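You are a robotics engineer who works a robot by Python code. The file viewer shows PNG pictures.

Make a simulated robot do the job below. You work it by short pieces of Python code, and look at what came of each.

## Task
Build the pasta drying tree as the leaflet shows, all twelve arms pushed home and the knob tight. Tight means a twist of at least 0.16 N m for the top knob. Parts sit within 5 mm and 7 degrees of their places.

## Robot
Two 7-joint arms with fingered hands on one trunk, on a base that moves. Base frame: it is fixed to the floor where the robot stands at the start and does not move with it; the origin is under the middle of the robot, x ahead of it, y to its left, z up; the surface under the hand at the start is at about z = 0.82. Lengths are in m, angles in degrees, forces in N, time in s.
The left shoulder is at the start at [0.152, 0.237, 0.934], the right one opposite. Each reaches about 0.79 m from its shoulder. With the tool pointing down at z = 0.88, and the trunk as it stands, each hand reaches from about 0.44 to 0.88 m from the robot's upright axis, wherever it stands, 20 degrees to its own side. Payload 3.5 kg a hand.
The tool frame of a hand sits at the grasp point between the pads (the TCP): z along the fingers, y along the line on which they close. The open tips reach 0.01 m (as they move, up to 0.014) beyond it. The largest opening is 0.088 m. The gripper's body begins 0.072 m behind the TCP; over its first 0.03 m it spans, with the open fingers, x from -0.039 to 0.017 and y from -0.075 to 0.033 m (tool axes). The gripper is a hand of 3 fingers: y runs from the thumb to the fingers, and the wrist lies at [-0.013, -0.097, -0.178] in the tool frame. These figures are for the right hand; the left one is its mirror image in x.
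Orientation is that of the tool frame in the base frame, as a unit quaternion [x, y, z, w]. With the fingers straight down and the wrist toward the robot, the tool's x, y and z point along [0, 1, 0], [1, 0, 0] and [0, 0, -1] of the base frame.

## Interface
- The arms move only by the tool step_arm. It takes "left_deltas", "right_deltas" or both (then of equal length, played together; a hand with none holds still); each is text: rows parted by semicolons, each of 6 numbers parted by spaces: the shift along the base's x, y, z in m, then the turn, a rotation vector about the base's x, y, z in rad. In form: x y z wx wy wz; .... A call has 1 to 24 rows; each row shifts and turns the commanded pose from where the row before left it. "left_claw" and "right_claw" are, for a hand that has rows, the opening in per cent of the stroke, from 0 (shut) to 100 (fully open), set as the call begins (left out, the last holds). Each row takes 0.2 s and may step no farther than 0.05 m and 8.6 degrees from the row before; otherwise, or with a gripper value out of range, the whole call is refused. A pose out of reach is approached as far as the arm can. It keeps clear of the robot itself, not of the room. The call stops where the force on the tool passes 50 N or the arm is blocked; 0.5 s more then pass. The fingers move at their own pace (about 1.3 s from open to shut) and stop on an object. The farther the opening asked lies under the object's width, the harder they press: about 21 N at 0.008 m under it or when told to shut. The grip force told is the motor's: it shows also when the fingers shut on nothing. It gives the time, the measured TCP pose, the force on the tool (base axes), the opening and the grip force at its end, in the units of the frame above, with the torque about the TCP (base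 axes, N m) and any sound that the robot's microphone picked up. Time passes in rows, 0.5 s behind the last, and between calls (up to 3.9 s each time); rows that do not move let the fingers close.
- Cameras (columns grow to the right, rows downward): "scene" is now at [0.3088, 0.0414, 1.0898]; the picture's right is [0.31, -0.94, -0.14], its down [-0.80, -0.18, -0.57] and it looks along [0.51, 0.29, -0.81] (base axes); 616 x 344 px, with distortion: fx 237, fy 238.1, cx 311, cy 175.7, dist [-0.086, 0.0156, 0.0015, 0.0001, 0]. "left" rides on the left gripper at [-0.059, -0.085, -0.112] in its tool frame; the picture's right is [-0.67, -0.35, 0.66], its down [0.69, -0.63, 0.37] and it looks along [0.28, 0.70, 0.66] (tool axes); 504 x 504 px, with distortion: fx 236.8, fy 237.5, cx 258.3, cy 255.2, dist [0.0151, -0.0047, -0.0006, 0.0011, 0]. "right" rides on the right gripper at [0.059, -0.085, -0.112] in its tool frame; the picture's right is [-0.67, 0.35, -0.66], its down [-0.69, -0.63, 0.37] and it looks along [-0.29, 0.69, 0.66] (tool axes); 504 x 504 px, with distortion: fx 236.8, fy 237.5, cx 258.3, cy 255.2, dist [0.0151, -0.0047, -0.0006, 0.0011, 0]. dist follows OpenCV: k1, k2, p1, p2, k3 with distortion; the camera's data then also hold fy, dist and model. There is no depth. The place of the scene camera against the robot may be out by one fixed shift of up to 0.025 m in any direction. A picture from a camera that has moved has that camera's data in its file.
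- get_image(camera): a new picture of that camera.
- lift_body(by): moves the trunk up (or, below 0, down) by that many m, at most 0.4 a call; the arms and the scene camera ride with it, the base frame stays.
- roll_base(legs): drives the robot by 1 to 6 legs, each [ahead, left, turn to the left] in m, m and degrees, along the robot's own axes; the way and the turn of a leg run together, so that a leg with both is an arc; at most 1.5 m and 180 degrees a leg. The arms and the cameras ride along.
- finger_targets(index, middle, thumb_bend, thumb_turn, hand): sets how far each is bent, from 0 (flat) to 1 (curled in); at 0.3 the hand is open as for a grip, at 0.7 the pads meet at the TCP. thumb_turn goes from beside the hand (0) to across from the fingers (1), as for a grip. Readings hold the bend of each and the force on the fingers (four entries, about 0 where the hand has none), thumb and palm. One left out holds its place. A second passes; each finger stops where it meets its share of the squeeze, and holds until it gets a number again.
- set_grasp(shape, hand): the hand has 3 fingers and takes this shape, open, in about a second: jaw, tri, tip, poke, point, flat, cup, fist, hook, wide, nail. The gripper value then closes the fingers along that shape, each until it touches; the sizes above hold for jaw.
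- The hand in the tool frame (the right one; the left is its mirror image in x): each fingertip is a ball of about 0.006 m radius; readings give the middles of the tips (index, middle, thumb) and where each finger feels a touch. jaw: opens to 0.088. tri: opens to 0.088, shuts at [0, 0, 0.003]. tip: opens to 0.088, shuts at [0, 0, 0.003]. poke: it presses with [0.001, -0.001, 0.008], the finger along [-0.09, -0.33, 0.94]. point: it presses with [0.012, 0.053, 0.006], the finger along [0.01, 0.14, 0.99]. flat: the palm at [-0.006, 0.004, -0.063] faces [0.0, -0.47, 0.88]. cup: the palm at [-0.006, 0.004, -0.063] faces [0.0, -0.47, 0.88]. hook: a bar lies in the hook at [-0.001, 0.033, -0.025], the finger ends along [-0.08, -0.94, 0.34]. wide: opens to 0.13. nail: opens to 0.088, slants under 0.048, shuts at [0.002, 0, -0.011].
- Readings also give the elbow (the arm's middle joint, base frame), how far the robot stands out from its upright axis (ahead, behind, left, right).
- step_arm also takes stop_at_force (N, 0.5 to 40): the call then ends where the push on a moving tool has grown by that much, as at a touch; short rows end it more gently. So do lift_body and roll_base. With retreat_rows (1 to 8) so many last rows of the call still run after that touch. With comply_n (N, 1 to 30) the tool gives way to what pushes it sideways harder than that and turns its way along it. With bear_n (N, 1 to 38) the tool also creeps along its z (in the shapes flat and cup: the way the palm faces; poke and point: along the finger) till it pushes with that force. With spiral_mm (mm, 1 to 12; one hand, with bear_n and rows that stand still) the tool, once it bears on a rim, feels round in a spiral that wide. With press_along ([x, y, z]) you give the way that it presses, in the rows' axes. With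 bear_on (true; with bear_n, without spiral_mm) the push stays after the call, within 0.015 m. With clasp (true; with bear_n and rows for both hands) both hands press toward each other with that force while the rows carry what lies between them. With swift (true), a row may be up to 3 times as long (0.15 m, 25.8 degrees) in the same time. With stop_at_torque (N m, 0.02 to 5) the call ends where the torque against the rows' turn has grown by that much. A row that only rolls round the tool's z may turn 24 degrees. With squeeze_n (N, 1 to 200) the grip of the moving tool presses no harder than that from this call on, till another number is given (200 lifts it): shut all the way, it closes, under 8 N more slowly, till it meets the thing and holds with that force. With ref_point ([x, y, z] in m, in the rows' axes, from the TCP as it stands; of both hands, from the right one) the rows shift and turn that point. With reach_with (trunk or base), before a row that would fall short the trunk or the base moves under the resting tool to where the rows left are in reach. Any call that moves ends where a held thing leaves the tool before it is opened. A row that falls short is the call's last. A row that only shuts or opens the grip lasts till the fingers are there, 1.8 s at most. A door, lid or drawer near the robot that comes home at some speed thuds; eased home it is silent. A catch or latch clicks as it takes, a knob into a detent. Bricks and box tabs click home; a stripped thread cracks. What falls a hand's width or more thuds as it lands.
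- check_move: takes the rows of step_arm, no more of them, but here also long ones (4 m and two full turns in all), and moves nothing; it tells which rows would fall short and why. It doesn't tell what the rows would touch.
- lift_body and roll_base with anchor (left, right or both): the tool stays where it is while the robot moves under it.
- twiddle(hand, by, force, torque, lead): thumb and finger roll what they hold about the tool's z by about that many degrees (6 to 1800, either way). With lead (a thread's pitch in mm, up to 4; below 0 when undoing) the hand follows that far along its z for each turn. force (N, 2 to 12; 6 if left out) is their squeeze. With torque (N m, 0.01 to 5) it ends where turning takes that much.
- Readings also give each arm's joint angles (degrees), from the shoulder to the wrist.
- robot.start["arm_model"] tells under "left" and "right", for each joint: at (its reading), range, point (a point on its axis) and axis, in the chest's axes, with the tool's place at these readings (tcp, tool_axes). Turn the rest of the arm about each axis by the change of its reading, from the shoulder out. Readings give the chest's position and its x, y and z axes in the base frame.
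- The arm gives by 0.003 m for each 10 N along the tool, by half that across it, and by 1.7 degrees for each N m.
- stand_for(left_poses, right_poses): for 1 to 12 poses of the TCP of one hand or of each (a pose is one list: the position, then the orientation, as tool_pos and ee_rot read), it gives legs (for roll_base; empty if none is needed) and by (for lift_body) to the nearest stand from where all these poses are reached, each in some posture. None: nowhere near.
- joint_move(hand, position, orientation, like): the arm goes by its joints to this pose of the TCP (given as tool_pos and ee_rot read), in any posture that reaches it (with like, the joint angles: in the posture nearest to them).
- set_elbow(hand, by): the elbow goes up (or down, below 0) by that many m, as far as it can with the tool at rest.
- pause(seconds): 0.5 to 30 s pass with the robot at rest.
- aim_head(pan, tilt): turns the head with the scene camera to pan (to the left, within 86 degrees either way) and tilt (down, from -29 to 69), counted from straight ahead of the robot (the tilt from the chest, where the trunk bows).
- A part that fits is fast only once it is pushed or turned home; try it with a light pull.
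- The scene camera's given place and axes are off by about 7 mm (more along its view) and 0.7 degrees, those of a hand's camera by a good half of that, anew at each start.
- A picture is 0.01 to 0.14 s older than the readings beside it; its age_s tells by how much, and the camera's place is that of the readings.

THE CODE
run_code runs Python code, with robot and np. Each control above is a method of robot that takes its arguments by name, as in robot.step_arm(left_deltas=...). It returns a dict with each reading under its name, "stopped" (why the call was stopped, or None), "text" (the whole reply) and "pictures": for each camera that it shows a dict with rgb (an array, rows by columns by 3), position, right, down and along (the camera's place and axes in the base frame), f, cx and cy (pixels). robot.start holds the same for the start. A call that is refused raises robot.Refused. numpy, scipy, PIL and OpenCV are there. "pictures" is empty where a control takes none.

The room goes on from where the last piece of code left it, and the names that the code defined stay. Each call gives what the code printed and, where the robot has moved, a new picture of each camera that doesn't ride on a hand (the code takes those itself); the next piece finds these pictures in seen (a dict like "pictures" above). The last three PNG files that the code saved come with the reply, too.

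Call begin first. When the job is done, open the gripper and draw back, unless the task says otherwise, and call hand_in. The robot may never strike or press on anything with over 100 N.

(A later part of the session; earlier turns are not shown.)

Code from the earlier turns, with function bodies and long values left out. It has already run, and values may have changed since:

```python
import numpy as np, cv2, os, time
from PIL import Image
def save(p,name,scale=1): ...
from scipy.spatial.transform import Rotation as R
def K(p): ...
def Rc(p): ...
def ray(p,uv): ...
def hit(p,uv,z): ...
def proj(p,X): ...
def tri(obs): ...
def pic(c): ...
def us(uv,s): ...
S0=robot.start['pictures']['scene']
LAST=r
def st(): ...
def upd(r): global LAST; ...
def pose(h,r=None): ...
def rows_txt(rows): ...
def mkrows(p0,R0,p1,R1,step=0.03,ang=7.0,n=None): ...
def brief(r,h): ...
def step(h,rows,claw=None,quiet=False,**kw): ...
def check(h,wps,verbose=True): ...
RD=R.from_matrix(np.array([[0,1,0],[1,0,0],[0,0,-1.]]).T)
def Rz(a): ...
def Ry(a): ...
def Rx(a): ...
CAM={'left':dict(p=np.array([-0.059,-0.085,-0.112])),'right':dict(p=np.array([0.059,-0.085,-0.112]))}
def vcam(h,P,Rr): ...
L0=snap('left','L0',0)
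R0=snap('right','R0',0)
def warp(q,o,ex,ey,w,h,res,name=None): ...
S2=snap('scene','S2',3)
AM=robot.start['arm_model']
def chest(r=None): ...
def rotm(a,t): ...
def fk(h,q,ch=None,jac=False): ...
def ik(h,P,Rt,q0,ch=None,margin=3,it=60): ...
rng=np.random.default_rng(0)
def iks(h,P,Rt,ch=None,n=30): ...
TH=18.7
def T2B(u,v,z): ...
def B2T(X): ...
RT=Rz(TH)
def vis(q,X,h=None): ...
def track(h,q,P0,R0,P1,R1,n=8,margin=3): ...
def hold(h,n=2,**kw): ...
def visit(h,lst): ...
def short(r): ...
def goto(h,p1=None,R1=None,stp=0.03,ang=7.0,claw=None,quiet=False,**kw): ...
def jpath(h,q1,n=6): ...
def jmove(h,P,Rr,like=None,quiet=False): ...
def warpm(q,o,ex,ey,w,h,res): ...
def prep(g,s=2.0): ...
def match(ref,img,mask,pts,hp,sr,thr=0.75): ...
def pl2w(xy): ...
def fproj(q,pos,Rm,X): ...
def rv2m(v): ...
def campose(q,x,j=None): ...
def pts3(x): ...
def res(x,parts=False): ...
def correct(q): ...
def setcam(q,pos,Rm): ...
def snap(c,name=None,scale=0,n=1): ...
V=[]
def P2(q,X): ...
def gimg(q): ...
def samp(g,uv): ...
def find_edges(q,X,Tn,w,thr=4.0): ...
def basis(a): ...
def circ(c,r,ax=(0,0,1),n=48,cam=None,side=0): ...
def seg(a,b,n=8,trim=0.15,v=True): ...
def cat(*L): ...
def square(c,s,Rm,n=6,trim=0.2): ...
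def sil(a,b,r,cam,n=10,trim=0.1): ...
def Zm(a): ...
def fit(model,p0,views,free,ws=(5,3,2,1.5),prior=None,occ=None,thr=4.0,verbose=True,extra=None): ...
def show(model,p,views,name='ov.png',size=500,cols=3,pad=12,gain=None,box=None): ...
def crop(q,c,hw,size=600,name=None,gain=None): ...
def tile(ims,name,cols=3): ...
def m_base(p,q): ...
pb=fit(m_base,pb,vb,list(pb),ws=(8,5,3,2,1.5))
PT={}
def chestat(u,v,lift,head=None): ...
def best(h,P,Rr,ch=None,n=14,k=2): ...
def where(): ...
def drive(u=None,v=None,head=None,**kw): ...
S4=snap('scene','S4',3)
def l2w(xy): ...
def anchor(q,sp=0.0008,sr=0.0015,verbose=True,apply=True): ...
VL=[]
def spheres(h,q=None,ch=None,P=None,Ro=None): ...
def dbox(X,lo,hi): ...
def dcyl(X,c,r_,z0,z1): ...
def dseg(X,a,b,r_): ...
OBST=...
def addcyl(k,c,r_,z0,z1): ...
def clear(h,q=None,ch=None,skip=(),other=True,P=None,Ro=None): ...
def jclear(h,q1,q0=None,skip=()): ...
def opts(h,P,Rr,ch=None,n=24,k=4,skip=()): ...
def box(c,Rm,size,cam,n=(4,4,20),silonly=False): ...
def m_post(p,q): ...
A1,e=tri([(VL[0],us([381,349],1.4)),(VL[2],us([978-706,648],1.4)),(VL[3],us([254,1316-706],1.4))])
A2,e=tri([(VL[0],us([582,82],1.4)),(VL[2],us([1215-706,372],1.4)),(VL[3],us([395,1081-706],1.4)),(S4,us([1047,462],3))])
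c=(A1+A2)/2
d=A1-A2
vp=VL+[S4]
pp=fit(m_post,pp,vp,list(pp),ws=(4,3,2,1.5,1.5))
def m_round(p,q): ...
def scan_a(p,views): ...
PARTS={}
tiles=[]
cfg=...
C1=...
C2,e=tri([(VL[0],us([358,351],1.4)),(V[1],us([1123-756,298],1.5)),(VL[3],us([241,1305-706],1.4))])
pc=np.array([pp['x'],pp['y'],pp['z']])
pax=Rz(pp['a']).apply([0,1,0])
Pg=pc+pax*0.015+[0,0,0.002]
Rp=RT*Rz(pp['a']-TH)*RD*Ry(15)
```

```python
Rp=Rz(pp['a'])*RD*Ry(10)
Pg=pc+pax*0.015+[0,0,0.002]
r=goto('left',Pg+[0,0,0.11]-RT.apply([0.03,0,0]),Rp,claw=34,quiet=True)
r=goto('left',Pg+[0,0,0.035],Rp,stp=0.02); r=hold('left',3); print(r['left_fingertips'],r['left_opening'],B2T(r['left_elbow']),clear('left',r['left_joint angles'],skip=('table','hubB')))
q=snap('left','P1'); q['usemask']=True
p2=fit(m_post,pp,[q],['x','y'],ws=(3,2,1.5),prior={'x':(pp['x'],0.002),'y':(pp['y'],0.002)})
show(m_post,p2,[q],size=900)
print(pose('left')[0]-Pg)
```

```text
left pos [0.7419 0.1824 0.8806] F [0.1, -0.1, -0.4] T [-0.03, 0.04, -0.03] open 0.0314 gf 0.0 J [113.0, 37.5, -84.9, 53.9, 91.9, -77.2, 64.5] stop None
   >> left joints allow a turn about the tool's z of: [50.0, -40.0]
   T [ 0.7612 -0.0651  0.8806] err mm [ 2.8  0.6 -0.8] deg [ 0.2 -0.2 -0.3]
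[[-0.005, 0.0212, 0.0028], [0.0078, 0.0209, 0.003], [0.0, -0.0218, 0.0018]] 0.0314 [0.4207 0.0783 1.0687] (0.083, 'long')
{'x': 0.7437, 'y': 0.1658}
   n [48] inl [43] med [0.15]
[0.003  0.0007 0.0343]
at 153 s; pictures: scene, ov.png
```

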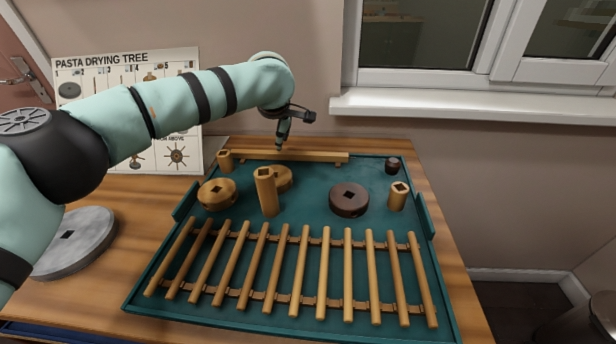

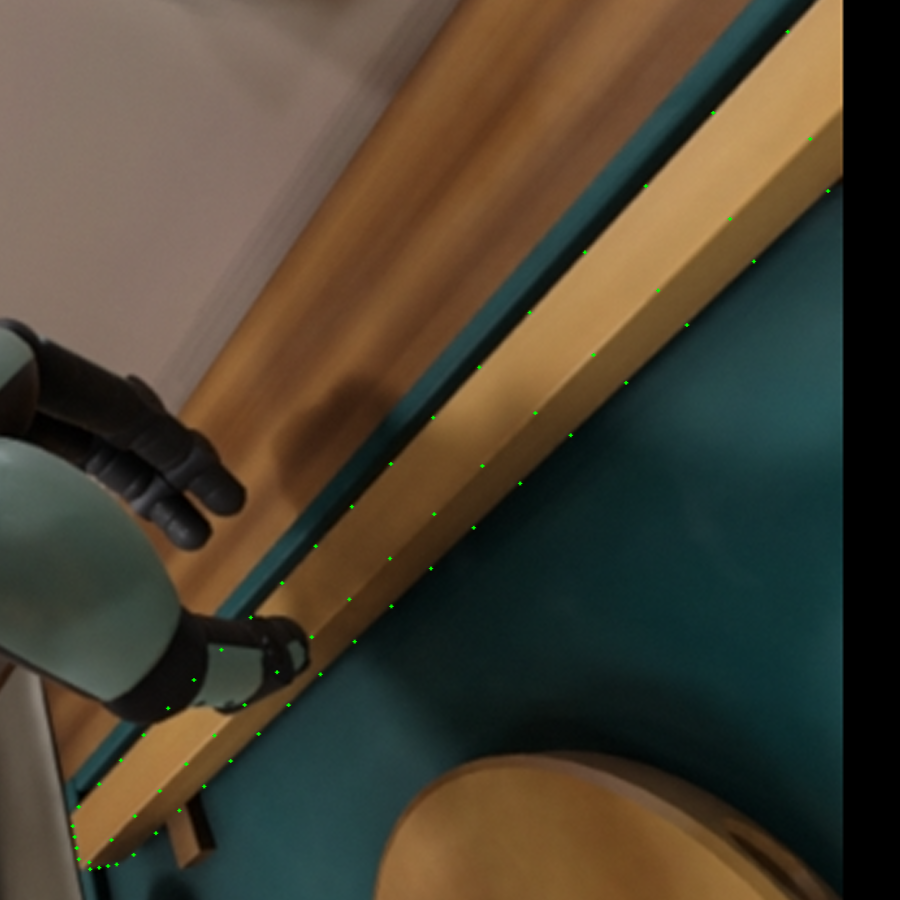

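```python
def fine(h,P,Rr=None,n=2,tol=0.0006,quiet=False,stp=0.02,**kw):
    for i in range(n):
        p0,R0_=pose(h); R1=Rr or R0_
        if i and np.linalg.norm(p0-P)<tol and np.degrees((R0_*R1.inv()).magnitude())<0.25: break
        rows=mkrows(p0,R0_,P,R1,stp,6)
        r=step(h,rows[:22]+[np.zeros(6)]*2,quiet=True,**kw); r['bad']=bool(r['stopped']) or short(r)
        if r['bad']: break
    if not quiet or r['bad']:
        brief(r,h); p,Rm=pose(h); print('   err mm',np.round((p-P)*1000,1),'deg',np.round(np.degrees((Rm*R1.inv()).as_rotvec()),1))
    return r
def camtool(q):
    h=q['cam']; Rm=q['Rm']@CAM[h]['R'].T; return np.array(q['position'])-Rm@CAM[h]['p2'],R.from_matrix(Rm)
def tipsov(q,h,hw=70,size=700,own=True):
    P,Rr=camtool(q) if q['cam']==h else pose(h)
    tips=P+Rr.apply(np.array(LAST[h+'_fingertips'])); c=P2(q,P)[0]; im=crop(q,c,hw,size,gain=0.7); s=size/(2*hw)
    for t in tips:
        X=circ(t,0.006,t-q['position'],24)[0]
        for a in (P2(q,X)-c)*s+size/2: cv2.circle(im,(int(a[0]*16),int(a[1]*16)),20,(0,255,0),-1,cv2.LINE_AA,4)
    return im
r=fine('left',Pg+[0,0,0.03],Rp)
q=snap('left'); im1=tipsov(q,'left')
r=goto('left',Pg,Rp,stp=0.008,stop_at_force=3); hold('left')
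q=snap('left'); im2=tipsov(q,'left'); tile([im1,im2],'c.png'); print(pose('left')[0]-Pg,LAST['left_finger forces'])
```

```text
left pos [0.7386 0.182  0.8758] F [-0.4, 0.2, -0.6] T [0.0, -0.01, 0.0] open 0.0314 gf 0.1 J [113.8, 38.3, -87.2, 55.5, 93.5, -76.1, 65.3] stop None
   >> left_mean force: [-0.36, -0.27, -0.21] | right_mean force: [0.12, -0.35, 0.16] | left joints allow a turn about the tool's z of: [50.0, -40.0]
   err mm [-0.5  0.2 -0.6] deg [-0.4  0.3 -0.2]
left pos [0.7378 0.1799 0.8442] F [-0.2, -0.2, 0.7] T [0.01, -0.01, 0.0] open 0.0314 gf 0.1 J [111.1, 37.9, -88.1, 57.0, 89.7, -73.2, 67.4] stop None
   >> left joints allow a turn about the tool's z of: [50.0, -50.0]
   T [ 0.7565 -0.0661  0.8442] err mm [-1.3 -1.9 -2.2] deg [-0.2 -0.2 -0.3]
[-0.0013 -0.0016 -0.0019] [0.0, 0.1, 0.2, 0.0, 0.0, 0.0]
at 157 s; pictures: scene, c.png
```

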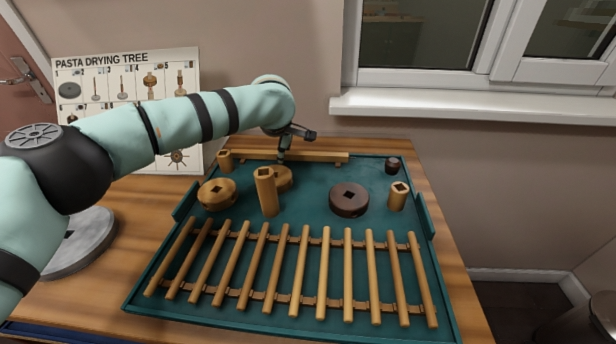

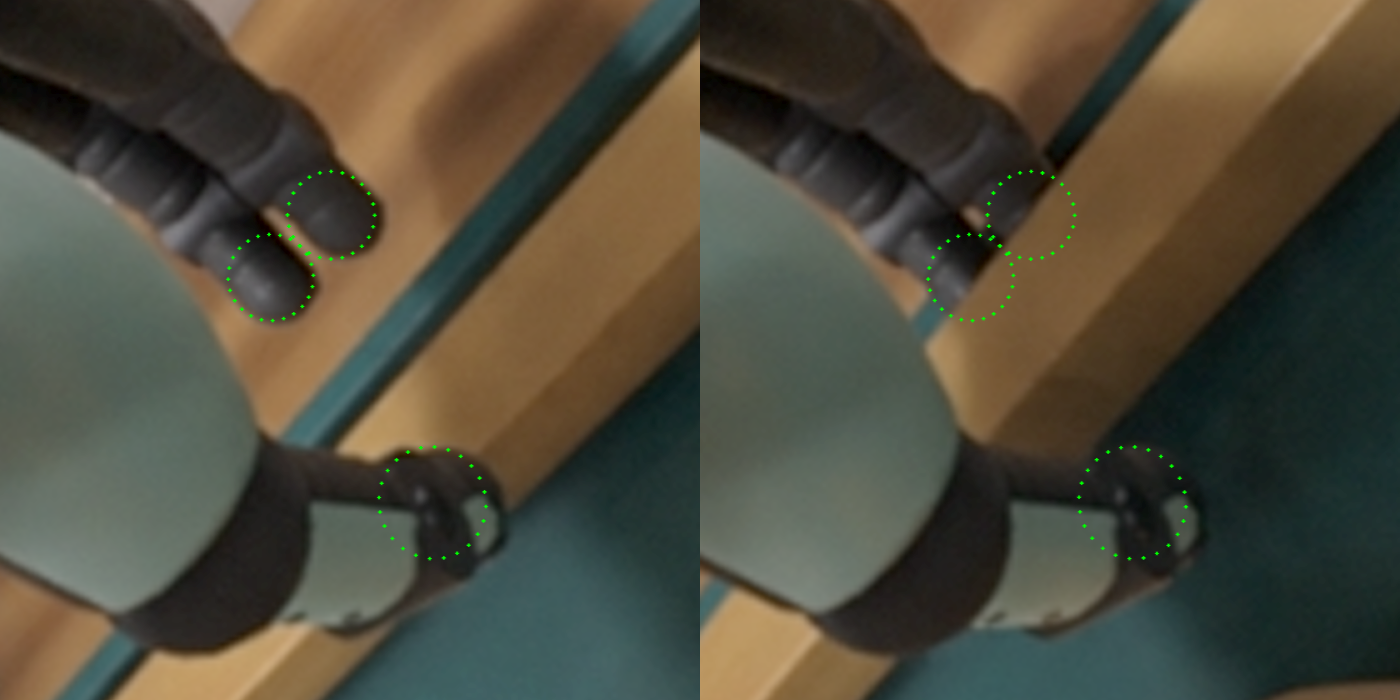

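```python
print((camtool(q)[0]-Pg)*1000,(pose('left')[0]-Pg)*1000)
r=step('left',[np.zeros(6)]*4,claw=0); print(r['left_fingertips'],r['left_finger forces'])
q=snap('left'); print((camtool(q)[0]-Pg)*1000,(pose('left')[0]-Pg)*1000)
r=step('left',[[0,0,0.006,0,0,0]]*4+[[0,0,0.015,0,0,0]]*3+[np.zeros(6)]*2); print(r['left_fingertips'],r['left_finger forces'])
q=snap('left','P2',2); print((camtool(q)[0]-Pg)*1000,(pose('left')[0]-Pg)*1000)
```

```text
[-1.6847 -1.1166 -1.9972] [-1.3465 -1.6306 -1.8762]
left pos [0.7378 0.1801 0.8446] F [0.9, -0.4, -0.2] T [0.04, -0.02, 0.01] open 0.0121 gf 20.7 J [111.1, 37.9, -88.1, 57.0, 89.7, -73.2, 67.4] stop None
   >> left_mean force: [0.1, -0.02, 0.06] | left_touch: [[-0.0053, 0.0081, 0.0021], [0.009, 0.0068, 0.0026], [-0.0001, -0.0112, 0.0017]] | right_mean force: [-0.21, -0.19, 0.03] | left joints allow a turn about the tool's z of: [50.0, -50.0]
[[-0.0053, 0.0112, 0.0031], [0.0087, 0.011, 0.0025], [0.0001, -0.0134, 0.0024]] [10.7, 7.7, 0.0, 0.0, 18.4, 0.0]
[-1.6993 -1.1322 -1.9633] [-1.3465 -1.7306 -1.7762]
left pos [0.7394 0.1835 0.9158] F [0.8, 0.0, -1.1] T [-0.02, -0.03, 0.04] open 0.0124 gf 21.3 J [116.4, 38.7, -84.2, 54.1, 95.8, -80.8, 63.9] stop None
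   >> left_mean force: [0.44, 0.1, -0.53] | left_touch: [[-0.0041, 0.0079, 0.0031], [0.0094, 0.007, 0.0027], [-0.0004, -0.0108, 0.0028]] | right_mean force: [0.14, 0.05, 0.16] | left joints allow a turn about the tool's z of: [50.0, -40.0]
[[-0.003, 0.0109, 0.0027], [0.0091, 0.0098, 0.003], [0.0001, -0.0134, 0.0024]] [11.6, 8.5, 0.0, 0.0, 20.2, 0.1]
[-1.0529 -0.2128 68.51  ] [ 0.2535  1.6694 69.4238]
at 160 s; pictures: scene, P2.png
```

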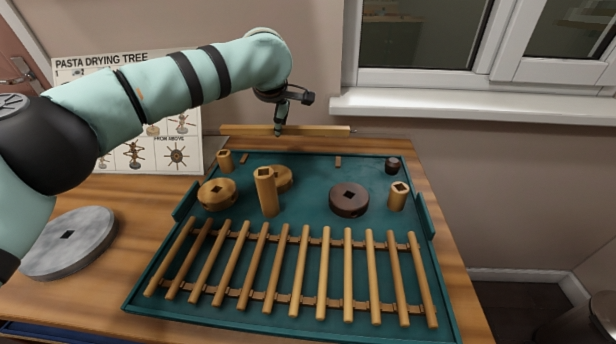

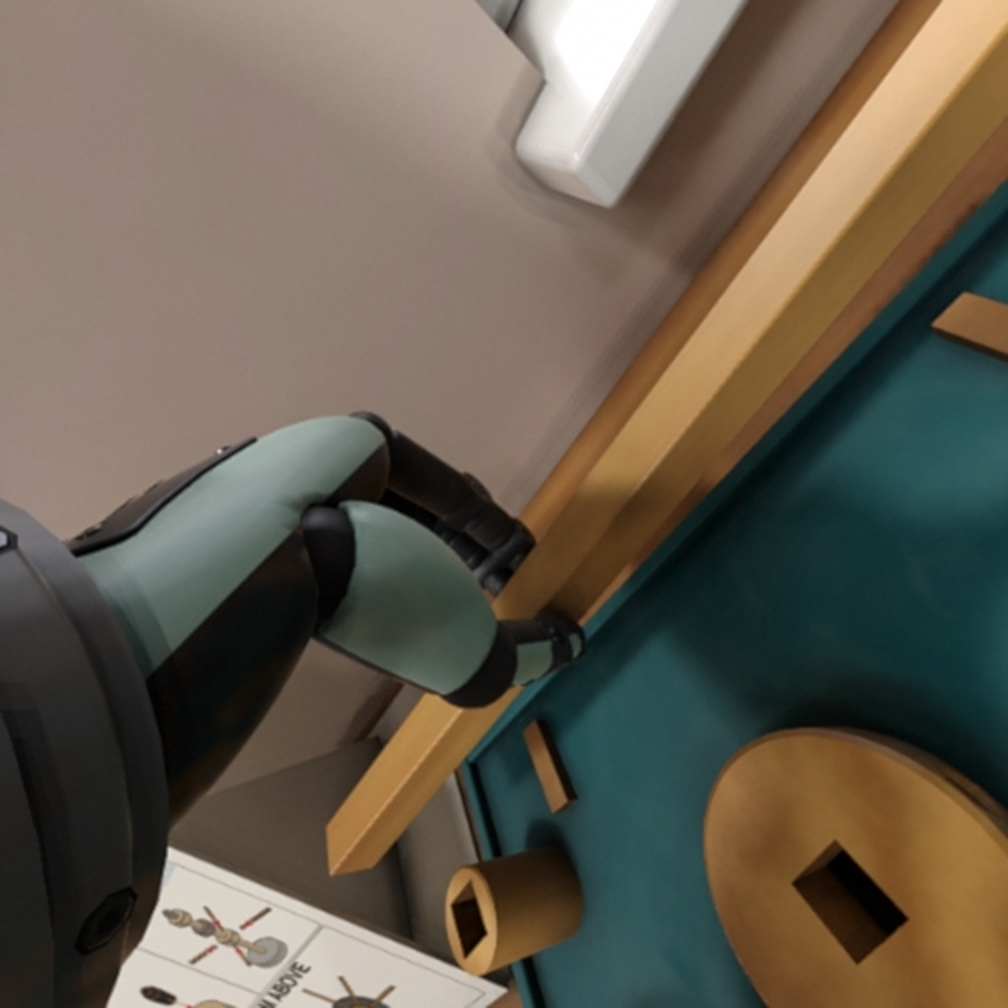

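```python
r=goto('left',T2B(0.66,-0.08,1.04),stp=0.025); print(r['left_fingertips'],r['left_finger forces'])
RI=Rz(pb['a'])*Rx(-90)*RD*Ry(10)
PI=np.array([pb['x'],pb['y'],0.846+0.135])
print(B2T(RI.apply([0,0,1])))
for v in (-0.05,0.1,0.25,0.4):
  for lift in (0.1,0.2):
    print(v,lift); opts('left',PI,RI,chestat(0,v,lift),k=4)
```

```text
left pos [0.6479 0.1355 1.0391] F [0.1, -0.2, -1.1] T [0.03, 0.03, 0.0] open 0.0118 gf 21.6 J [131.3, 51.3, -84.7, 78.9, 111.3, -99.6, 82.1] stop None
   >> left_touch: [[-0.0029, 0.0081, 0.0026], [0.0112, 0.0074, 0.0029], [0.0004, -0.0108, 0.0024]] | left joints allow a turn about the tool's z of: [90.0, -80.0]
   T [ 0.6571 -0.0794  1.0391] err mm [-2.9 -0.3 -0.9] deg [ 0.1 -0.1 -0. ]
[[-0.003, 0.0109, 0.0027], [0.0114, 0.0093, 0.003], [0.0005, -0.0146, 0.0026]] [11.1, 9.2, 0.0, 0.0, 20.3, 0.1]
[ 0.0666 -0.9826 -0.1736]
-0.05 0.1
   0 33 [67, 114, -82, 108, -128, -53, -32] elb [0.13 0.47 1.15] (0.106, 'base') path 
   1 33 [82, 114, -97, 108, 21, 53, 121] elb [0.13 0.47 1.15] (0.106, 'base') path 
   2 32 [39, 115, -56, 107, 28, 55, 117] elb [0.13 0.47 1.16] (0.106, 'base') path 
   3 29 [9, 118, -29, 106, -115, -59, -36] elb [0.14 0.46 1.17] (0.106, 'base') path 
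-0.05 0.2
   0 53 [34, 88, -59, 89, 13, 52, 119] elb [0.13 0.48 1.16] (0.106, 'base') path 
   1 42 [21, 22, 39, 89, 122, -105, 51] elb [0.15 0.31 0.91] (0.099, 'table') path 
   2 40 [20, 83, -38, 89, -2, 48, 132] elb [0.11 0.48 1.12] (0.106, 'base') path 
   3 18 [85, 87, -129, 89, -105, -68, -48] elb [0.19 0.45 1.22] (0.106, 'base') path 
0.1 0.1
   0 21 [-43, 119, 35, 123, -92, -32, -75] elb [0.18 0.6  1.16] (0.106, 'base') path 
   1 17 [12, 79, 0, 127, -70, 17, -137] elb [0.14 0.63 0.99] (0.106, 'base') path 
   2 17 [12, 79, -1, 127, 119, -16, 51] elb [0.14 0.63 0.99] (0.106, 'base') path 
   3 16 [18, 43, 16, 128, -110, 60, -137] elb [0.15 0.54 0.83] (0.072, 'table') path 
0.1 0.2
   0 35 [26, 74, -42, 109, 10, 15, 133] elb [0.14 0.62 1.09] (0.106, 'base') path 
   1 34 [34, 79, -53, 110, 35, 18, 109] elb [0.15 0.62 1.11] (0.106, 'base') path 
   2 34 [41, 81, -63, 110, -121, -23, -72] elb [0.17 0.62 1.13] (0.106, 'base') path 
   3 34 [61, 83, -89, 110, -102, -33, -81] elb [0.19 0.61 1.17] (0.106, 'base') path 
0.25 0.1
   0 9 [33, 31, -9, 135, 64, -63, 103] elb [0.22 0.62 0.81] (0.021, 'table') path 
   1 9 [40, 54, -24, 135, -154, 43, -79] elb [0.24 0.7  0.89] (0.055, 'table') path 
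   2 8 [42, 57, -27, 136, 44, -40, 128] elb [0.25 0.71 0.91] (0.063, 'table') path 
   3 8 [133, 69, -139, 136, -33, -56, -111] elb [0.32 0.66 1.21] (0.106, 'base') path 
0.25 0.2
   0 29 [30, 48, -40, 115, 35, -18, 110] elb [0.19 0.69 0.99] (0.106, 'base') path 
   1 28 [89, 60, -117, 116, -47, -51, -115] elb [0.31 0.67 1.2 ] (0.106, 'base') path 
   2 25 [37, 55, -50, 116, 3, -15, 147] elb [0.21 0.7  1.02] (0.106, 'base') path 
   3 24 [48, 60, -64, 116, 140, 19, 0] elb [0.23 0.71 1.07] (0.106, 'base') path 
0.4 0.1
   0 4 [90, 48, -78, 127, 160, 58, -21] elb [0.39 0.75 1.03] (0.106, 'base') path 
   1 4 [91, 48, -79, 127, 10, -58, -168] elb [0.39 0.75 1.04] (0.106, 'base') path 
   2 3 [33, -20, -15, 124, 41, -82, 84] elb [0.18 0.52 0.79] (0.042, 'table') path 
   3 3 [75, 42, -62, 127, 18, -58, 169] elb [0.37 0.75 0.96] (0.084, 'table') path 
0.4 0.2
   0 38 [38, 23, -47, 106, 17, -34, 123] elb [0.23 0.71 0.94] (0.081, 'table') path 
   1 37 [88, 36, -106, 107, -20, -56, -134] elb [0.36 0.71 1.16] (0.106, 'base') path 
   2 32 [85, 37, -103, 107, 132, 54, 14] elb [0.35 0.72 1.15] (0.106, 'base') path 
   3 20 [65, 37, -79, 107, 144, 40, -12] elb [0.32 0.75 1.06] (0.106, 'base') path
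at 162 s; pictures: scene
```

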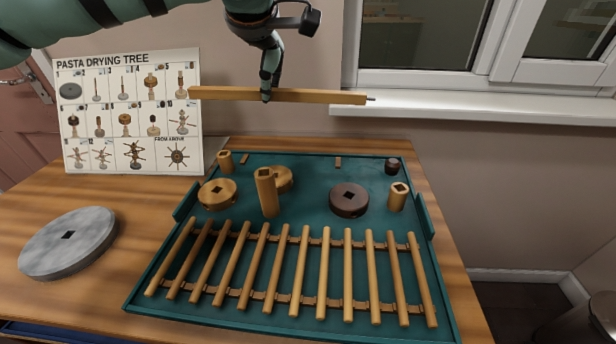

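```python
r=upd(robot.lift_body(by=0.16)); where(); brief(r,'left'); print(r['left_fingertips'],r['left_finger forces'])
Pv=T2B(0.50,-0.2,1.14)
r=check('left',[(Pv,RI)])
o=opts('left',Pv,RI,k=5)
q_,w=track('left',LAST['left_joint angles'],*pose('left'),Pv,RI,n=16); print(q_,w)
```

```text
robot T [-0.0027 -0.1978] head 19.2 trunk [-0.262, 0.193] out [0.707, 0.264, 0.336, 0.583]
left pos [0.651  0.1341 1.1962] F [0.7, 0.6, -0.5] T [0.0, 0.02, -0.03] open 0.0118 gf 21.3 J [108.2, 35.6, -69.1, 55.9, 98.6, -100.2, 68.9] stop None
   >> left_touch: [[-0.0021, 0.0071, 0.0028], [0.01, 0.0072, 0.0029], [0.0015, -0.0106, 0.0022]]
[[-0.0033, 0.0103, 0.0029], [0.0101, 0.01, 0.0027], [0.0028, -0.0141, 0.0021]] [10.0, 8.9, 0.1, 0.0, 18.9, 0.0]
every row is in reach
left fingertips at the last pose, as now bent (base frame): [[0.546, -0.028, 1.145], [0.546, -0.026, 1.132], [0.523, -0.036, 1.14]]
   0 26 [37, 6, -6, 118, 63, -77, 93] elb [0.22 0.05 0.94] (0.112, 'rack') path (0.081, 'shelf')
   1 25 [45, 35, -27, 119, 56, -51, 113] elb [0.25 0.17 1.01] (0.152, 'table') path (0.081, 'shelf')
   2 24 [62, 55, -53, 120, 32, -33, 147] elb [0.28 0.23 1.12] (0.21, 'long') path (0.081, 'shelf')
   3 13 [89, 64, -87, 120, -6, -30, -159] elb [0.29 0.23 1.23] (0.21, 'long') path (0.081, 'shelf')
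   4 13 [44, 34, -26, 119, -151, 52, -95] elb [0.25 0.17 1.01] (0.151, 'table') path (0.073, 'shelf')
[ 52.5211  46.8887 -39.2313 119.0306  46.1055 -40.2939 128.3689] 7.086122242937094e-05
at 165 s; pictures: scene
```

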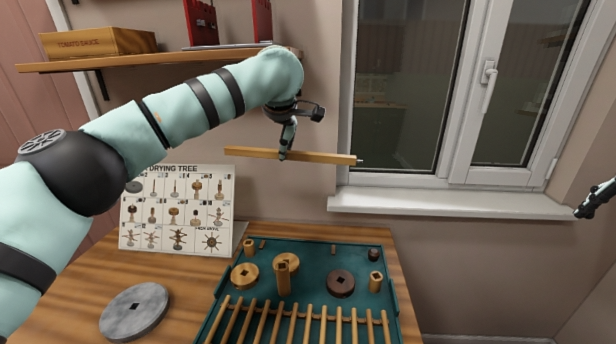

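```python
r=goto('left',Pv,RI,stp=0.02,ang=5); print(r['left_fingertips'],r['left_finger forces'],B2T(r['left_elbow']))
if not r['bad']:
    r=goto('right',T2B(0.42,-0.48,1.15),RT*Rz(15)*RD)
    r=drive(0.0,0.30,18.7)
    brief(r,'left'); print(r['left_fingertips'],r['left_finger forces'])
    upd(robot.aim_head(pan=0,tilt=38))
```

```text
left pos [ 0.5363 -0.0302  1.1419] F [0.2, 0.5, -0.4] T [-0.01, 0.01, 0.02] open 0.0116 gf 21.2 J [51.8, 45.8, -37.8, 120.0, 46.6, -42.0, 128.2] stop None
   >> left_touch: [[-0.0037, 0.007, 0.0036], [0.0086, 0.0057, 0.0016], [0.0003, -0.0108, 0.0022]] | left joints allow a turn about the tool's z of: [360.0, -110.0]
   T [ 0.4983 -0.2006  1.1419] err mm [-1.4 -1.1  1.9] deg [-0.6 -0.1 -0.1]
[[-0.0041, 0.0097, 0.0031], [0.0074, 0.0086, 0.0017], [-0.0016, -0.0162, 0.0019]] [10.3, 8.7, 0.0, 0.0, 18.9, 0.0] [0.2677 0.2109 1.0573]
right pos [ 0.5518 -0.3209  1.1494] F [-0.4, 0.2, 0.1] T [0.02, 0.03, 0.01] open 0.088 gf 0.0 J [0.0, 126.5, 18.7, 122.7, -87.0, 54.0, -162.4] stop None
   >> left_touch: [[-0.0048, 0.007, 0.0037], [0.0088, 0.0062, 0.0022], [-0.0001, -0.0109, 0.0025]] | right joints allow a turn about the tool's z of: [100.0, 0.0]
   T [ 0.4198 -0.4809  1.1494] err mm [ 0.1 -0.9 -0.6] deg [-0.3 -0.2  0.1]
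robot T [0.0003 0.2978] head 19.1 trunk [-0.261, 0.193] out [0.541, 0.264, 0.477, 0.558]
  stop None ['left_touch: [[-0.0044, 0.0065, 0.0033], [0.0091, 0.0075, 0.0031], [0.001, -0.0114, 0.0016]]']
left pos [0.3802 0.4357 1.1412] F [0.3, -0.5, -1.4] T [0.01, -0.03, -0.04] open 0.0111 gf 20.7 J [51.8, 45.9, -37.8, 120.1, 46.7, -42.2, 128.2] stop None
   >> left_touch: [[-0.0044, 0.0065, 0.0033], [0.0091, 0.0075, 0.0031], [0.001, -0.0114, 0.0016]]
[[-0.0041, 0.0097, 0.0031], [0.0086, 0.0107, 0.0032], [0.0007, -0.0153, 0.0021]] [10.1, 9.4, 0.0, 0.0, 19.4, 0.0]
at 175 s; pictures: scene
```

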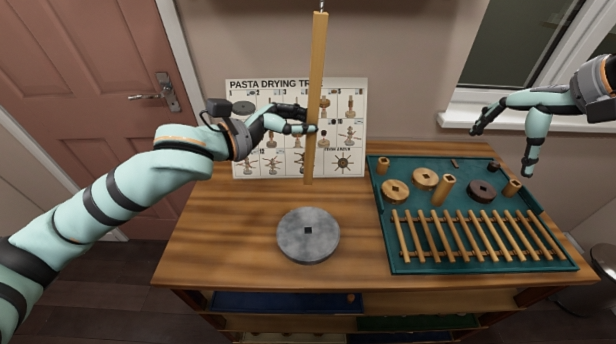

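```python
BC=np.array([pb['x'],pb['y'],0.846])
r=goto('left',BC+[0,0,0.133+0.025],RI,stp=0.02); r=hold('left'); print(clear('left',r['left_joint angles']),B2T(r['left_elbow']))
def observer(h,targets,az,el=(10,35),dist=(0.17,0.24),N=1500,minclear=0.05,k=4,q0=None,ctr=None,verbose=True):
    targets=np.array(targets); c=targets.mean(0) if ctr is None else np.array(ctr); out=[]
    q0=np.array(LAST[h+'_joint angles'] if q0 is None else q0); m=AM[h]; sg=1 if h=='left' else -1
    for i in range(N):
        a=np.radians(rng.uniform(*az)+TH); e=np.radians(rng.uniform(*el)); d=rng.uniform(*dist)
        dirv=np.array([np.cos(a)*np.cos(e),np.sin(a)*np.cos(e),np.sin(e)]); cp=c+d*dirv
        pc_=np.array([sg*rng.uniform(-0.2,0.6),rng.uniform(-0.7,0.3),1]); pc_/=np.linalg.norm(pc_)
        Ra=R.align_vectors([-dirv],[pc_])[0]; Rcam=(R.from_rotvec(dirv*rng.uniform(-np.pi,np.pi))*Ra).as_matrix()
        Ro=Rcam@CAM[h]['R'].T; P=cp-Ro@CAM[h]['p2']; Rr=R.from_matrix(Ro)
        if not vis(vcam(h,P,Rr),targets,h).all(): continue
        if clear(h,None,P=P,Ro=Ro)[0]<minclear: continue
        q,err=ik(h,P,Rr,q0,margin=12,it=40)
        if err>1e-3: continue
        cl=clear(h,q)
        if cl[0]<minclear: continue
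        mg=np.min(np.r_[q-m['rg'][:,0],m['rg'][:,1]-q])
        out.append((min(mg,35)+min(abs(q[5]),30)*0.5-0.03*np.abs(q-q0).sum()+100*min(cl[0],0.1),P,Rr,q,cl))
    out.sort(key=lambda a:-a[0])
    if verbose:
        print(len(out))
        for s,P,Rr,q,cl in out[:k]: print('  ',round(s),B2T(P).round(3),'cam',B2T(vcam(h,P,Rr)['position']).round(3),q.round().astype(int).tolist(),cl,'path',jclear(h,q))
    return out[:k]
OBST['post']=lambda X:dcyl(X,BC,0.015,0.84,1.19)
ob=observer('right',[BC,BC+[0,0,0.1],BC+[0.03,0,0],BC-[0.03,0,0]],az=(215,250))
```

```text
left pos [0.3584 0.4376 1.0054] F [0.1, -0.6, -0.7] T [0.0, -0.02, 0.04] open 0.0112 gf 21.2 J [32.8, 39.9, -41.2, 115.5, 30.4, -26.9, 115.7] stop None
   >> left_touch: [[-0.0058, 0.0077, 0.0036], [0.0085, 0.0073, 0.0014], [0.0005, -0.0113, 0.0016]] | left joints allow a turn about the tool's z of: [360.0, -130.0]
   T [0.4798 0.2996 1.0054] err mm [-1.5 -0.   1.4] deg [0.2 0.1 0.1]
(0.127, 'table') [0.2043 0.6976 0.978 ]
0
at 177 s; pictures: scene
```

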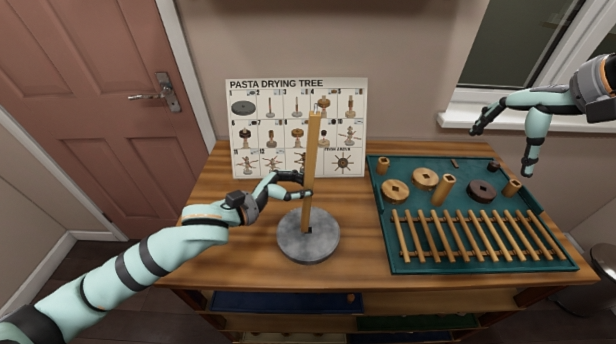

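```python
ob=observer('right',[BC,BC+[0,0,0.08]],az=(215,285),el=(15,45),dist=(0.18,0.27),q0=[70,50,-60,115,-90,50,-120],N=2500,minclear=0.04,k=6)
```

```text
318
   55 [0.364 0.177 0.953] cam [0.447 0.11  1.057] [54, 69, -63, 108, -74, 68, -120] (0.071, 'table') path (0.071, 'rack')
   55 [0.375 0.198 0.967] cam [0.477 0.11  1.03 ] [53, 64, -63, 103, -64, 72, -107] (0.079, 'table') path (0.079, 'table')
   54 [0.414 0.186 1.016] cam [0.51  0.072 1.019] [50, 64, -58, 96, -47, 79, -97] (0.088, 'other') path (0.088, 'other')
   54 [0.418 0.195 0.972] cam [0.532 0.106 1.01 ] [61, 58, -68, 87, -60, 88, -105] (0.082, 'base') path (0.078, 'rack')
   54 [0.445 0.204 0.986] cam [0.529 0.108 1.062] [57, 59, -60, 91, -63, 72, -118] (0.066, 'post') path (0.066, 'post')
   54 [0.403 0.214 0.993] cam [0.517 0.118 0.989] [53, 54, -64, 86, -49, 89, -113] (0.079, 'other') path (0.079, 'other')
at 177 s; pictures: none, as the robot has not moved
```

```python
s=ob[1]; r=jmove('right',s[1],s[2],s[3]); OBR=s
upd(robot.pause(seconds=1))
def three(anch=True):
    qs=[snap(c) for c in ['left','right','scene']]
    if anch:
        for q in qs: anchor(q,0.001,0.002,verbose=False)
    return qs
qs=three(False)
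for q in qs: anchor(q,0.001,0.002)
tile([qs[0]['rgb'],qs[1]['rgb'],crop(qs[2],BC+[0,0,0.13],110,504)],'c.png')
```

```text
right pos [0.2916 0.3073 0.967 ] F [-0.4, 0.1, 0.2] T [-0.01, -0.01, -0.02] open 0.088 gf 0.1 J [51.6, 65.1, -60.9, 104.4, -64.6, 72.3, -106.3] stop None
   >> left_touch: [[-0.0064, 0.0085, 0.0031], [0.0079, 0.0073, 0.0027], [-0.001, -0.0105, 0.0019]]
   err mm [-0.1 -0.4  0. ] deg [-0.   0.2 -0.2]
anchor left 49 [0.3 1.2 1.4] [-0.01  0.07  0.01] med 0.04
anchor: few 0
anchor scene 79 [-0.1 -0.  -0.2] [-0.02  0.    0.02] med 0.05
at 180 s; pictures: scene, c.png
```

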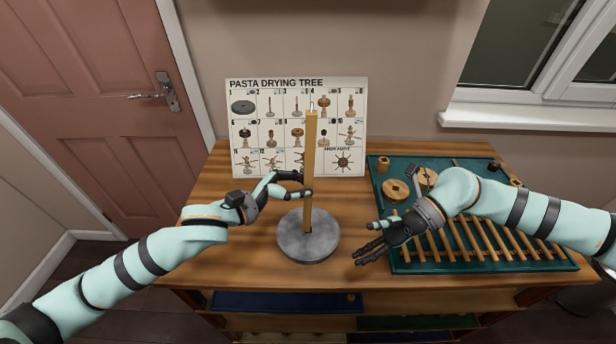

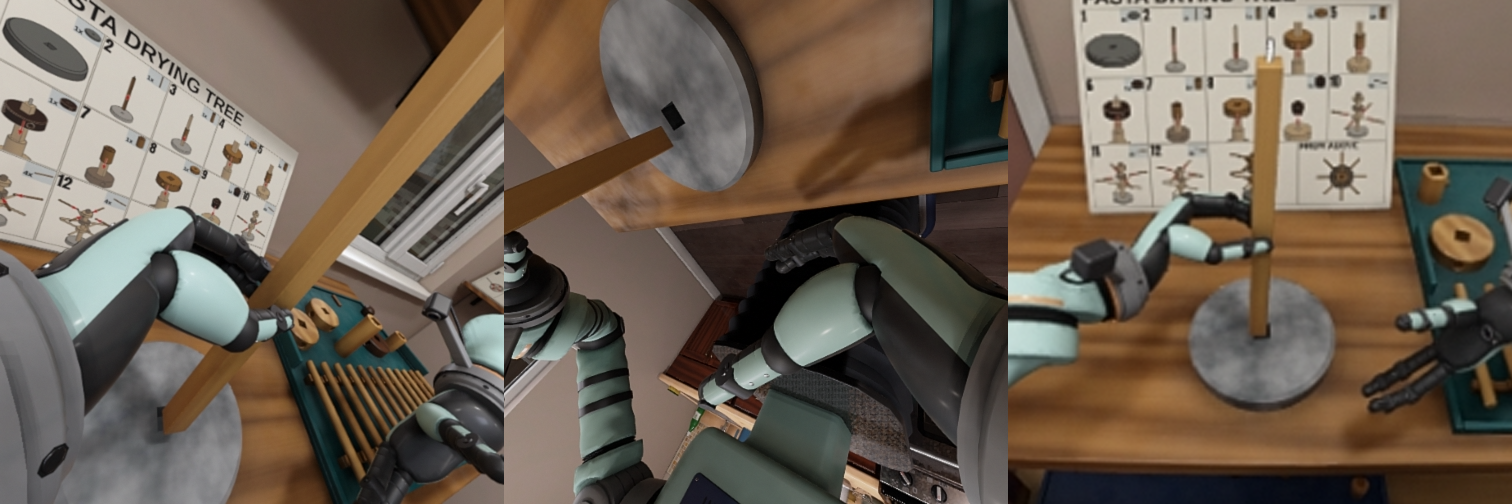

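```python
def refcam(q,model,p,sp=0.001,sr=0.002,ws=(3,2,1.5),occ=None,verbose=True):
    pos=np.array(q['position'])
    def mm(d,qq):
        X,T,v=model(p,qq); Rm=rv2m([d['rx'],d['ry'],d['rz']]); t=np.array([d['tx'],d['ty'],d['tz']])
        return (X-pos-t)@Rm+pos,T@Rm,v
    d0={k:0. for k in ['tx','ty','tz','rx','ry','rz']}
    d=fit(mm,d0,[q],list(d0),ws=ws,prior={k:(0,sp if k[0]=='t' else sr) for k in d0},occ=occ,verbose=False)
    t=np.array([d['tx'],d['ty'],d['tz']]); rv=np.array([d['rx'],d['ry'],d['rz']])
    setcam(q,pos+t,rv2m(rv)@q['Rm'])
    if verbose: print('refcam',q['cam'],(t*1000).round(1),np.degrees(rv).round(2),0 if d['_data'][0] is None else len(d['_data'][0][0]))
def Rof(p): return rv2m(np.radians([p['rx'],p['ry'],0]))@Zm(p['a'])
def xyz(p): return np.array([p['x'],p['y'],p['z']])
PL_=0.297; PS=0.0178
def m_vpost(p,q):   # x,y,z: middle of the foot
    Rm=Rof(p); return box(xyz(p)+Rm[:,2]*PL_/2,Rm,[p['s'],p['s'],PL_],q['position'],n=(5,5,50))
def occ_seg(q,X,a,b,r_):
    o=np.array(q['position']); S=np.linspace(0.02,0.97,60)
    return np.array([dseg(o+(X-o)*s,a,b,r_) for s in S]).min(0)<0
def handocc(q,X,h,grow=0.002):
    P,Rr=q['tools'][h]; tips=np.array(q['tips'][h]); sg=-1 if h=='left' else 1
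    bad=np.zeros(len(X),bool); o=np.array(q['position'])
    chain=[]
    for i in (0,1):
        kn=np.array([tips[i][0]*1.3,0.035,-0.052]); mid=(kn+tips[i])/2+[0,0.008,0]; chain+=[(tips[i],mid,0.008),(mid,kn,0.011)]
    tb=np.array([0.004*sg,-0.025,-0.075]); mid=(tb+tips[2])/2+[0,-0.012,0.004]; chain+=[(tips[2],mid,0.009),(mid,tb,0.016)]
    chain+=[(np.array([-0.003*sg,0.03,-0.055]),np.array([-0.008*sg,-0.025,-0.095]),0.024),(np.array([-0.013*sg,-0.042,-0.103]),np.array([-0.013*sg,-0.1,-0.18]),0.045)]
    if q['cam']!=h: chain+=[(np.array([0.059*sg,-0.085,-0.112]),np.array([0.066*sg,-0.1,-0.128]),0.024)]
    for a,b,r_ in chain: bad|=occ_seg(q,X,P+Rr.apply(a),P+Rr.apply(b),r_+grow)
    return bad
_snap0=snap
def snap(c,name=None,scale=0,n=1):
    q=_snap0(c,name,scale,n); q['tips']={h:LAST[h+'_fingertips'] for h in ['left','right']}; return q
for q in qs: q['tips']={h:LAST[h+'_fingertips'] for h in ['left','right']}
def hands(p,q,X): return handocc(q,X,'left')|handocc(q,X,'right')
def m_basef(p,q):
    c=xyz(p); cam=q['position']
    return cat(square(c,p['s'],Zm(p['a'])),circ(c,p['r1'],cam=cam,side=-1))
P,Rr=pose('left'); Rm=(Rr*RI.inv()).as_matrix()
foot=P-Rm[:,2]*0.1335
pv=dict(x=foot[0],y=foot[1],z=foot[2],rx=0.,ry=0.,a=pb['a'],s=PS)
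def occP(p,q,X): return hands(p,q,X)|occ_seg(q,X,xyz(pv),xyz(pv)+Rof(pv)[:,2]*PL_,0.015)
refcam(qs[1],m_basef,pb,occ=occP)
for q in qs: q['usemask']=False
pv=fit(m_vpost,pv,qs,['x','y','z','rx','ry','a'],ws=(10,6,4,2,1.5),occ=hands)
show(m_vpost,pv,qs); print('foot-hole mm',(xyz(pv)-BC)*1000,'yaw',pv['a']-pb['a'])
```

```text
refcam right [ 1.4 -1.4 -1.1] [-0.02 -0.01 -0.02] 40
{'x': 0.3482, 'y': 0.4375, 'z': 0.8687, 'rx': 0.9706, 'ry': 4.1451, 'a': 20.5469}
   n [76, 47, 168] inl [50, 40, 154] med [0.2, 0.16, 0.16]
foot-hole mm [-11.634   -0.1455  22.7254] yaw -2.0301594605973996
at 180 s; pictures: ov.png
```

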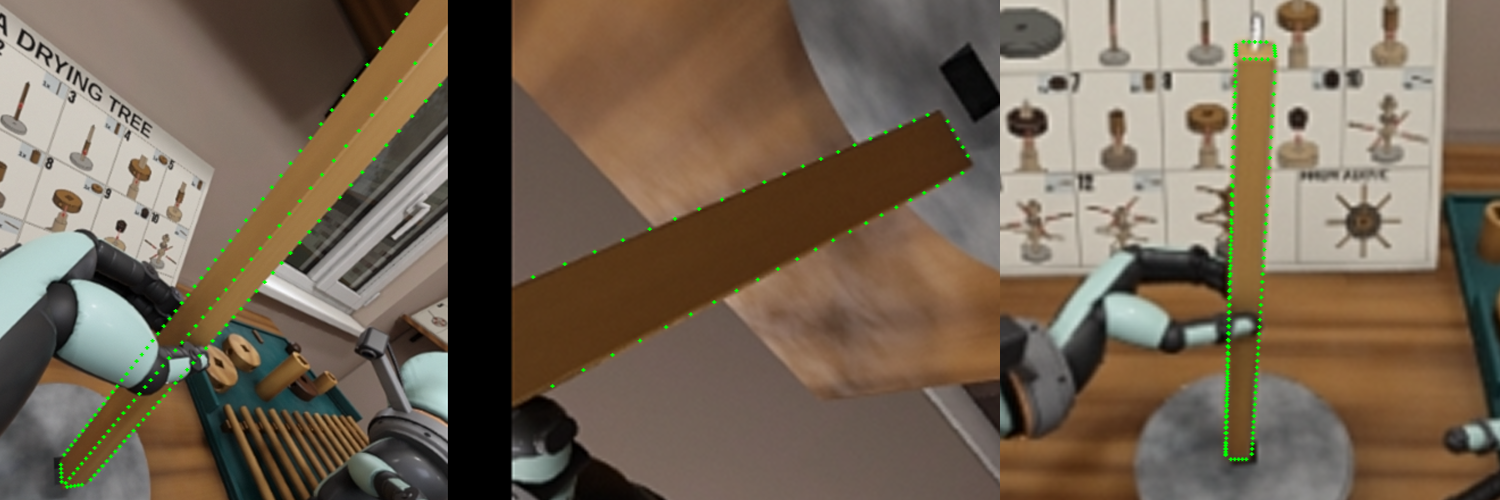

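```python
def relmove(h,Xn,Rn,Xt,Rt,stp=0.01,ang=3,quiet=False,nh=3,**kw):
    P,Rr=pose(h); D=R.from_matrix(Rt@Rn.T); P1=np.array(Xt)+D.apply(P-Xn)
    r=step(h,mkrows(P,Rr,P1,D*Rr,stp,ang)[:24-nh]+[np.zeros(6)]*nh,quiet=True,**kw); r['bad']=bool(r['stopped']) or short(r)
    if not quiet or r['bad']: brief(r,h)
    return r
def meas_post(ws=(4,3,2,1.5),showit=True):
    global pv,qs
    qs=three(False)
    for q in qs:
        q['usemask']=False
        if anchor(q,0.001,0.002,verbose=False) is None: refcam(q,m_basef,pb,occ=occP,verbose=False)
    pv=fit(m_vpost,pv,qs,['x','y','z','rx','ry','a'],ws=ws,occ=hands)
    print('foot-hole mm',(xyz(pv)-BC)*1000,'yaw',pv['a']-pb['a'])
    if showit: show(m_vpost,pv,qs,box=[BC+[0.02,0.02,0],BC-[0.02,0.02,0],BC+[0,0,0.05]])
def post_to(dz,**kw):
    r=relmove('left',xyz(pv),Rof(pv),BC+[0,0,dz],Zm(pb['a']),**kw)
    pv.update(x=BC[0],y=BC[1],z=BC[2]+dz,rx=0.,ry=0.,a=pb['a']); return r
post_to(0.012); meas_post()
```

```text
left pos [0.3615 0.4404 0.9928] F [-0.2, 0.7, -0.9] T [0.03, -0.01, -0.04] open 0.0105 gf 21.3 J [28.3, 36.2, -39.4, 113.3, 21.8, -21.2, 114.1] stop None
   >> left_mean force: [0.26, -0.01, -0.67] | left_touch: [[-0.0055, 0.0073, 0.0035], [0.0085, 0.0066, 0.0033], [-0.0003, -0.0106, 0.002]] | right_mean force: [-0.29, -0.03, -0.43] | left joints allow a turn about the tool's z of: [360.0, -140.0]
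{'x': 0.3608, 'y': 0.4373, 'z': 0.8566, 'rx': -0.2679, 'ry': -0.1223, 'a': 22.3395}
   n [77, 75, 118] inl [51, 50, 112] med [0.23, 0.38, 0.15]
foot-hole mm [ 0.922  -0.3656 10.6386] yaw -0.23753321155003349
at 181 s; pictures: scene, ov.png
```

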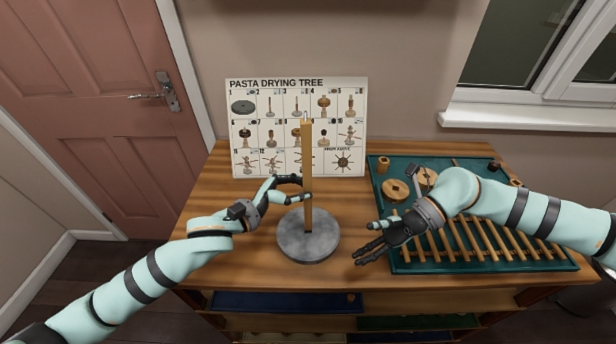

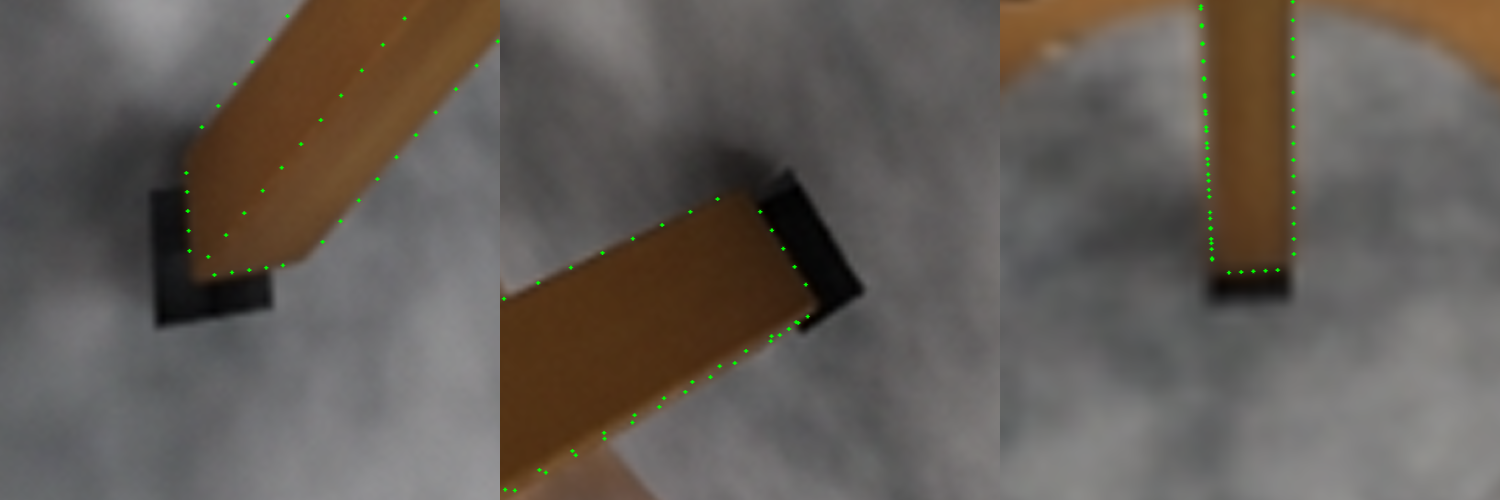

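```python
def m_hole(p,q): return square(xyz(p),p['s'],Zm(p['a']),10,0.12)
def occ_box(q,X,c,Rm,size):
    o=Rm.T@(np.array(q['position'])-c); D=(X-c)@Rm-o; hs=np.array(size)/2
    with np.errstate(divide='ignore',invalid='ignore'):
        t1=(-hs-o)/D; t2=(hs-o)/D
    tn=np.minimum(t1,t2).max(1); tf=np.maximum(t1,t2).min(1)
    return (tn<tf)&(tn<1)&(tf>0)
def occP(p,q,X):
    Rm=Rof(pv); return hands(p,q,X)|occ_box(q,X,xyz(pv)+Rm[:,2]*PL_/2,Rm,[PS+0.001,PS+0.001,PL_+0.002])
def meas_post2():
    global pv
    meas_post(showit=False)
    for q in qs: refcam(q,m_hole,pb,sp=0.0007,sr=0.0005,ws=(1.5,1.2),occ=occP)
    pv=fit(m_vpost,pv,qs,['x','y','z','rx','ry','a','s'],ws=(2,1.5),occ=hands)
    print('foot-hole mm',(xyz(pv)-BC)*1000,'yaw',pv['a']-pb['a'])
    show(lambda p,q:cat(m_vpost(p,q),m_hole(pb,q)),pv,qs,box=[BC+[0.015,0.015,0],BC-[0.015,0.015,0],BC+[0,0,0.02]],gain=0.7)
post_to(0.005); meas_post2()
```

```text
left pos [0.361  0.4409 0.9863] F [0.3, 0.3, -1.1] T [0.02, 0.04, 0.0] open 0.0105 gf 21.3 J [28.2, 36.2, -39.7, 112.8, 21.6, -20.8, 113.6] stop None
   >> left_mean force: [0.14, -0.07, -0.75] | left_touch: [[-0.0056, 0.0087, 0.0031], [0.0092, 0.0068, 0.0033], [-0.0005, -0.0116, 0.0018]] | right_mean force: [0.13, -0.02, 0.32] | left joints allow a turn about the tool's z of: [360.0, -140.0]
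{'x': 0.3606, 'y': 0.4386, 'z': 0.8512, 'rx': 0.1884, 'ry': 0.0863, 'a': 22.6165}
   n [79, 77, 164] inl [51, 55, 148] med [0.29, 0.26, 0.17]
foot-hole mm [0.6811 0.9364 5.23  ] yaw 0.039496605800870555
refcam left [0. 0. 0.] [0. 0. 0.] 0
refcam right [-0.   0.1 -0.1] [-0.  0. -0.] 22
refcam scene [ 0.1 -0.   0. ] [-0. -0. -0.] 14
{'x': 0.361, 'y': 0.4384, 'z': 0.8514, 'rx': 0.2048, 'ry': -0.0141, 'a': 21.7431, 's': 0.0175}
   n [79, 76, 163] inl [78, 48, 145] med [0.16, 0.26, 0.24]
foot-hole mm [1.1514 0.7424 5.3634] yaw -0.8339009279715199
at 183 s; pictures: scene, ov.png
```

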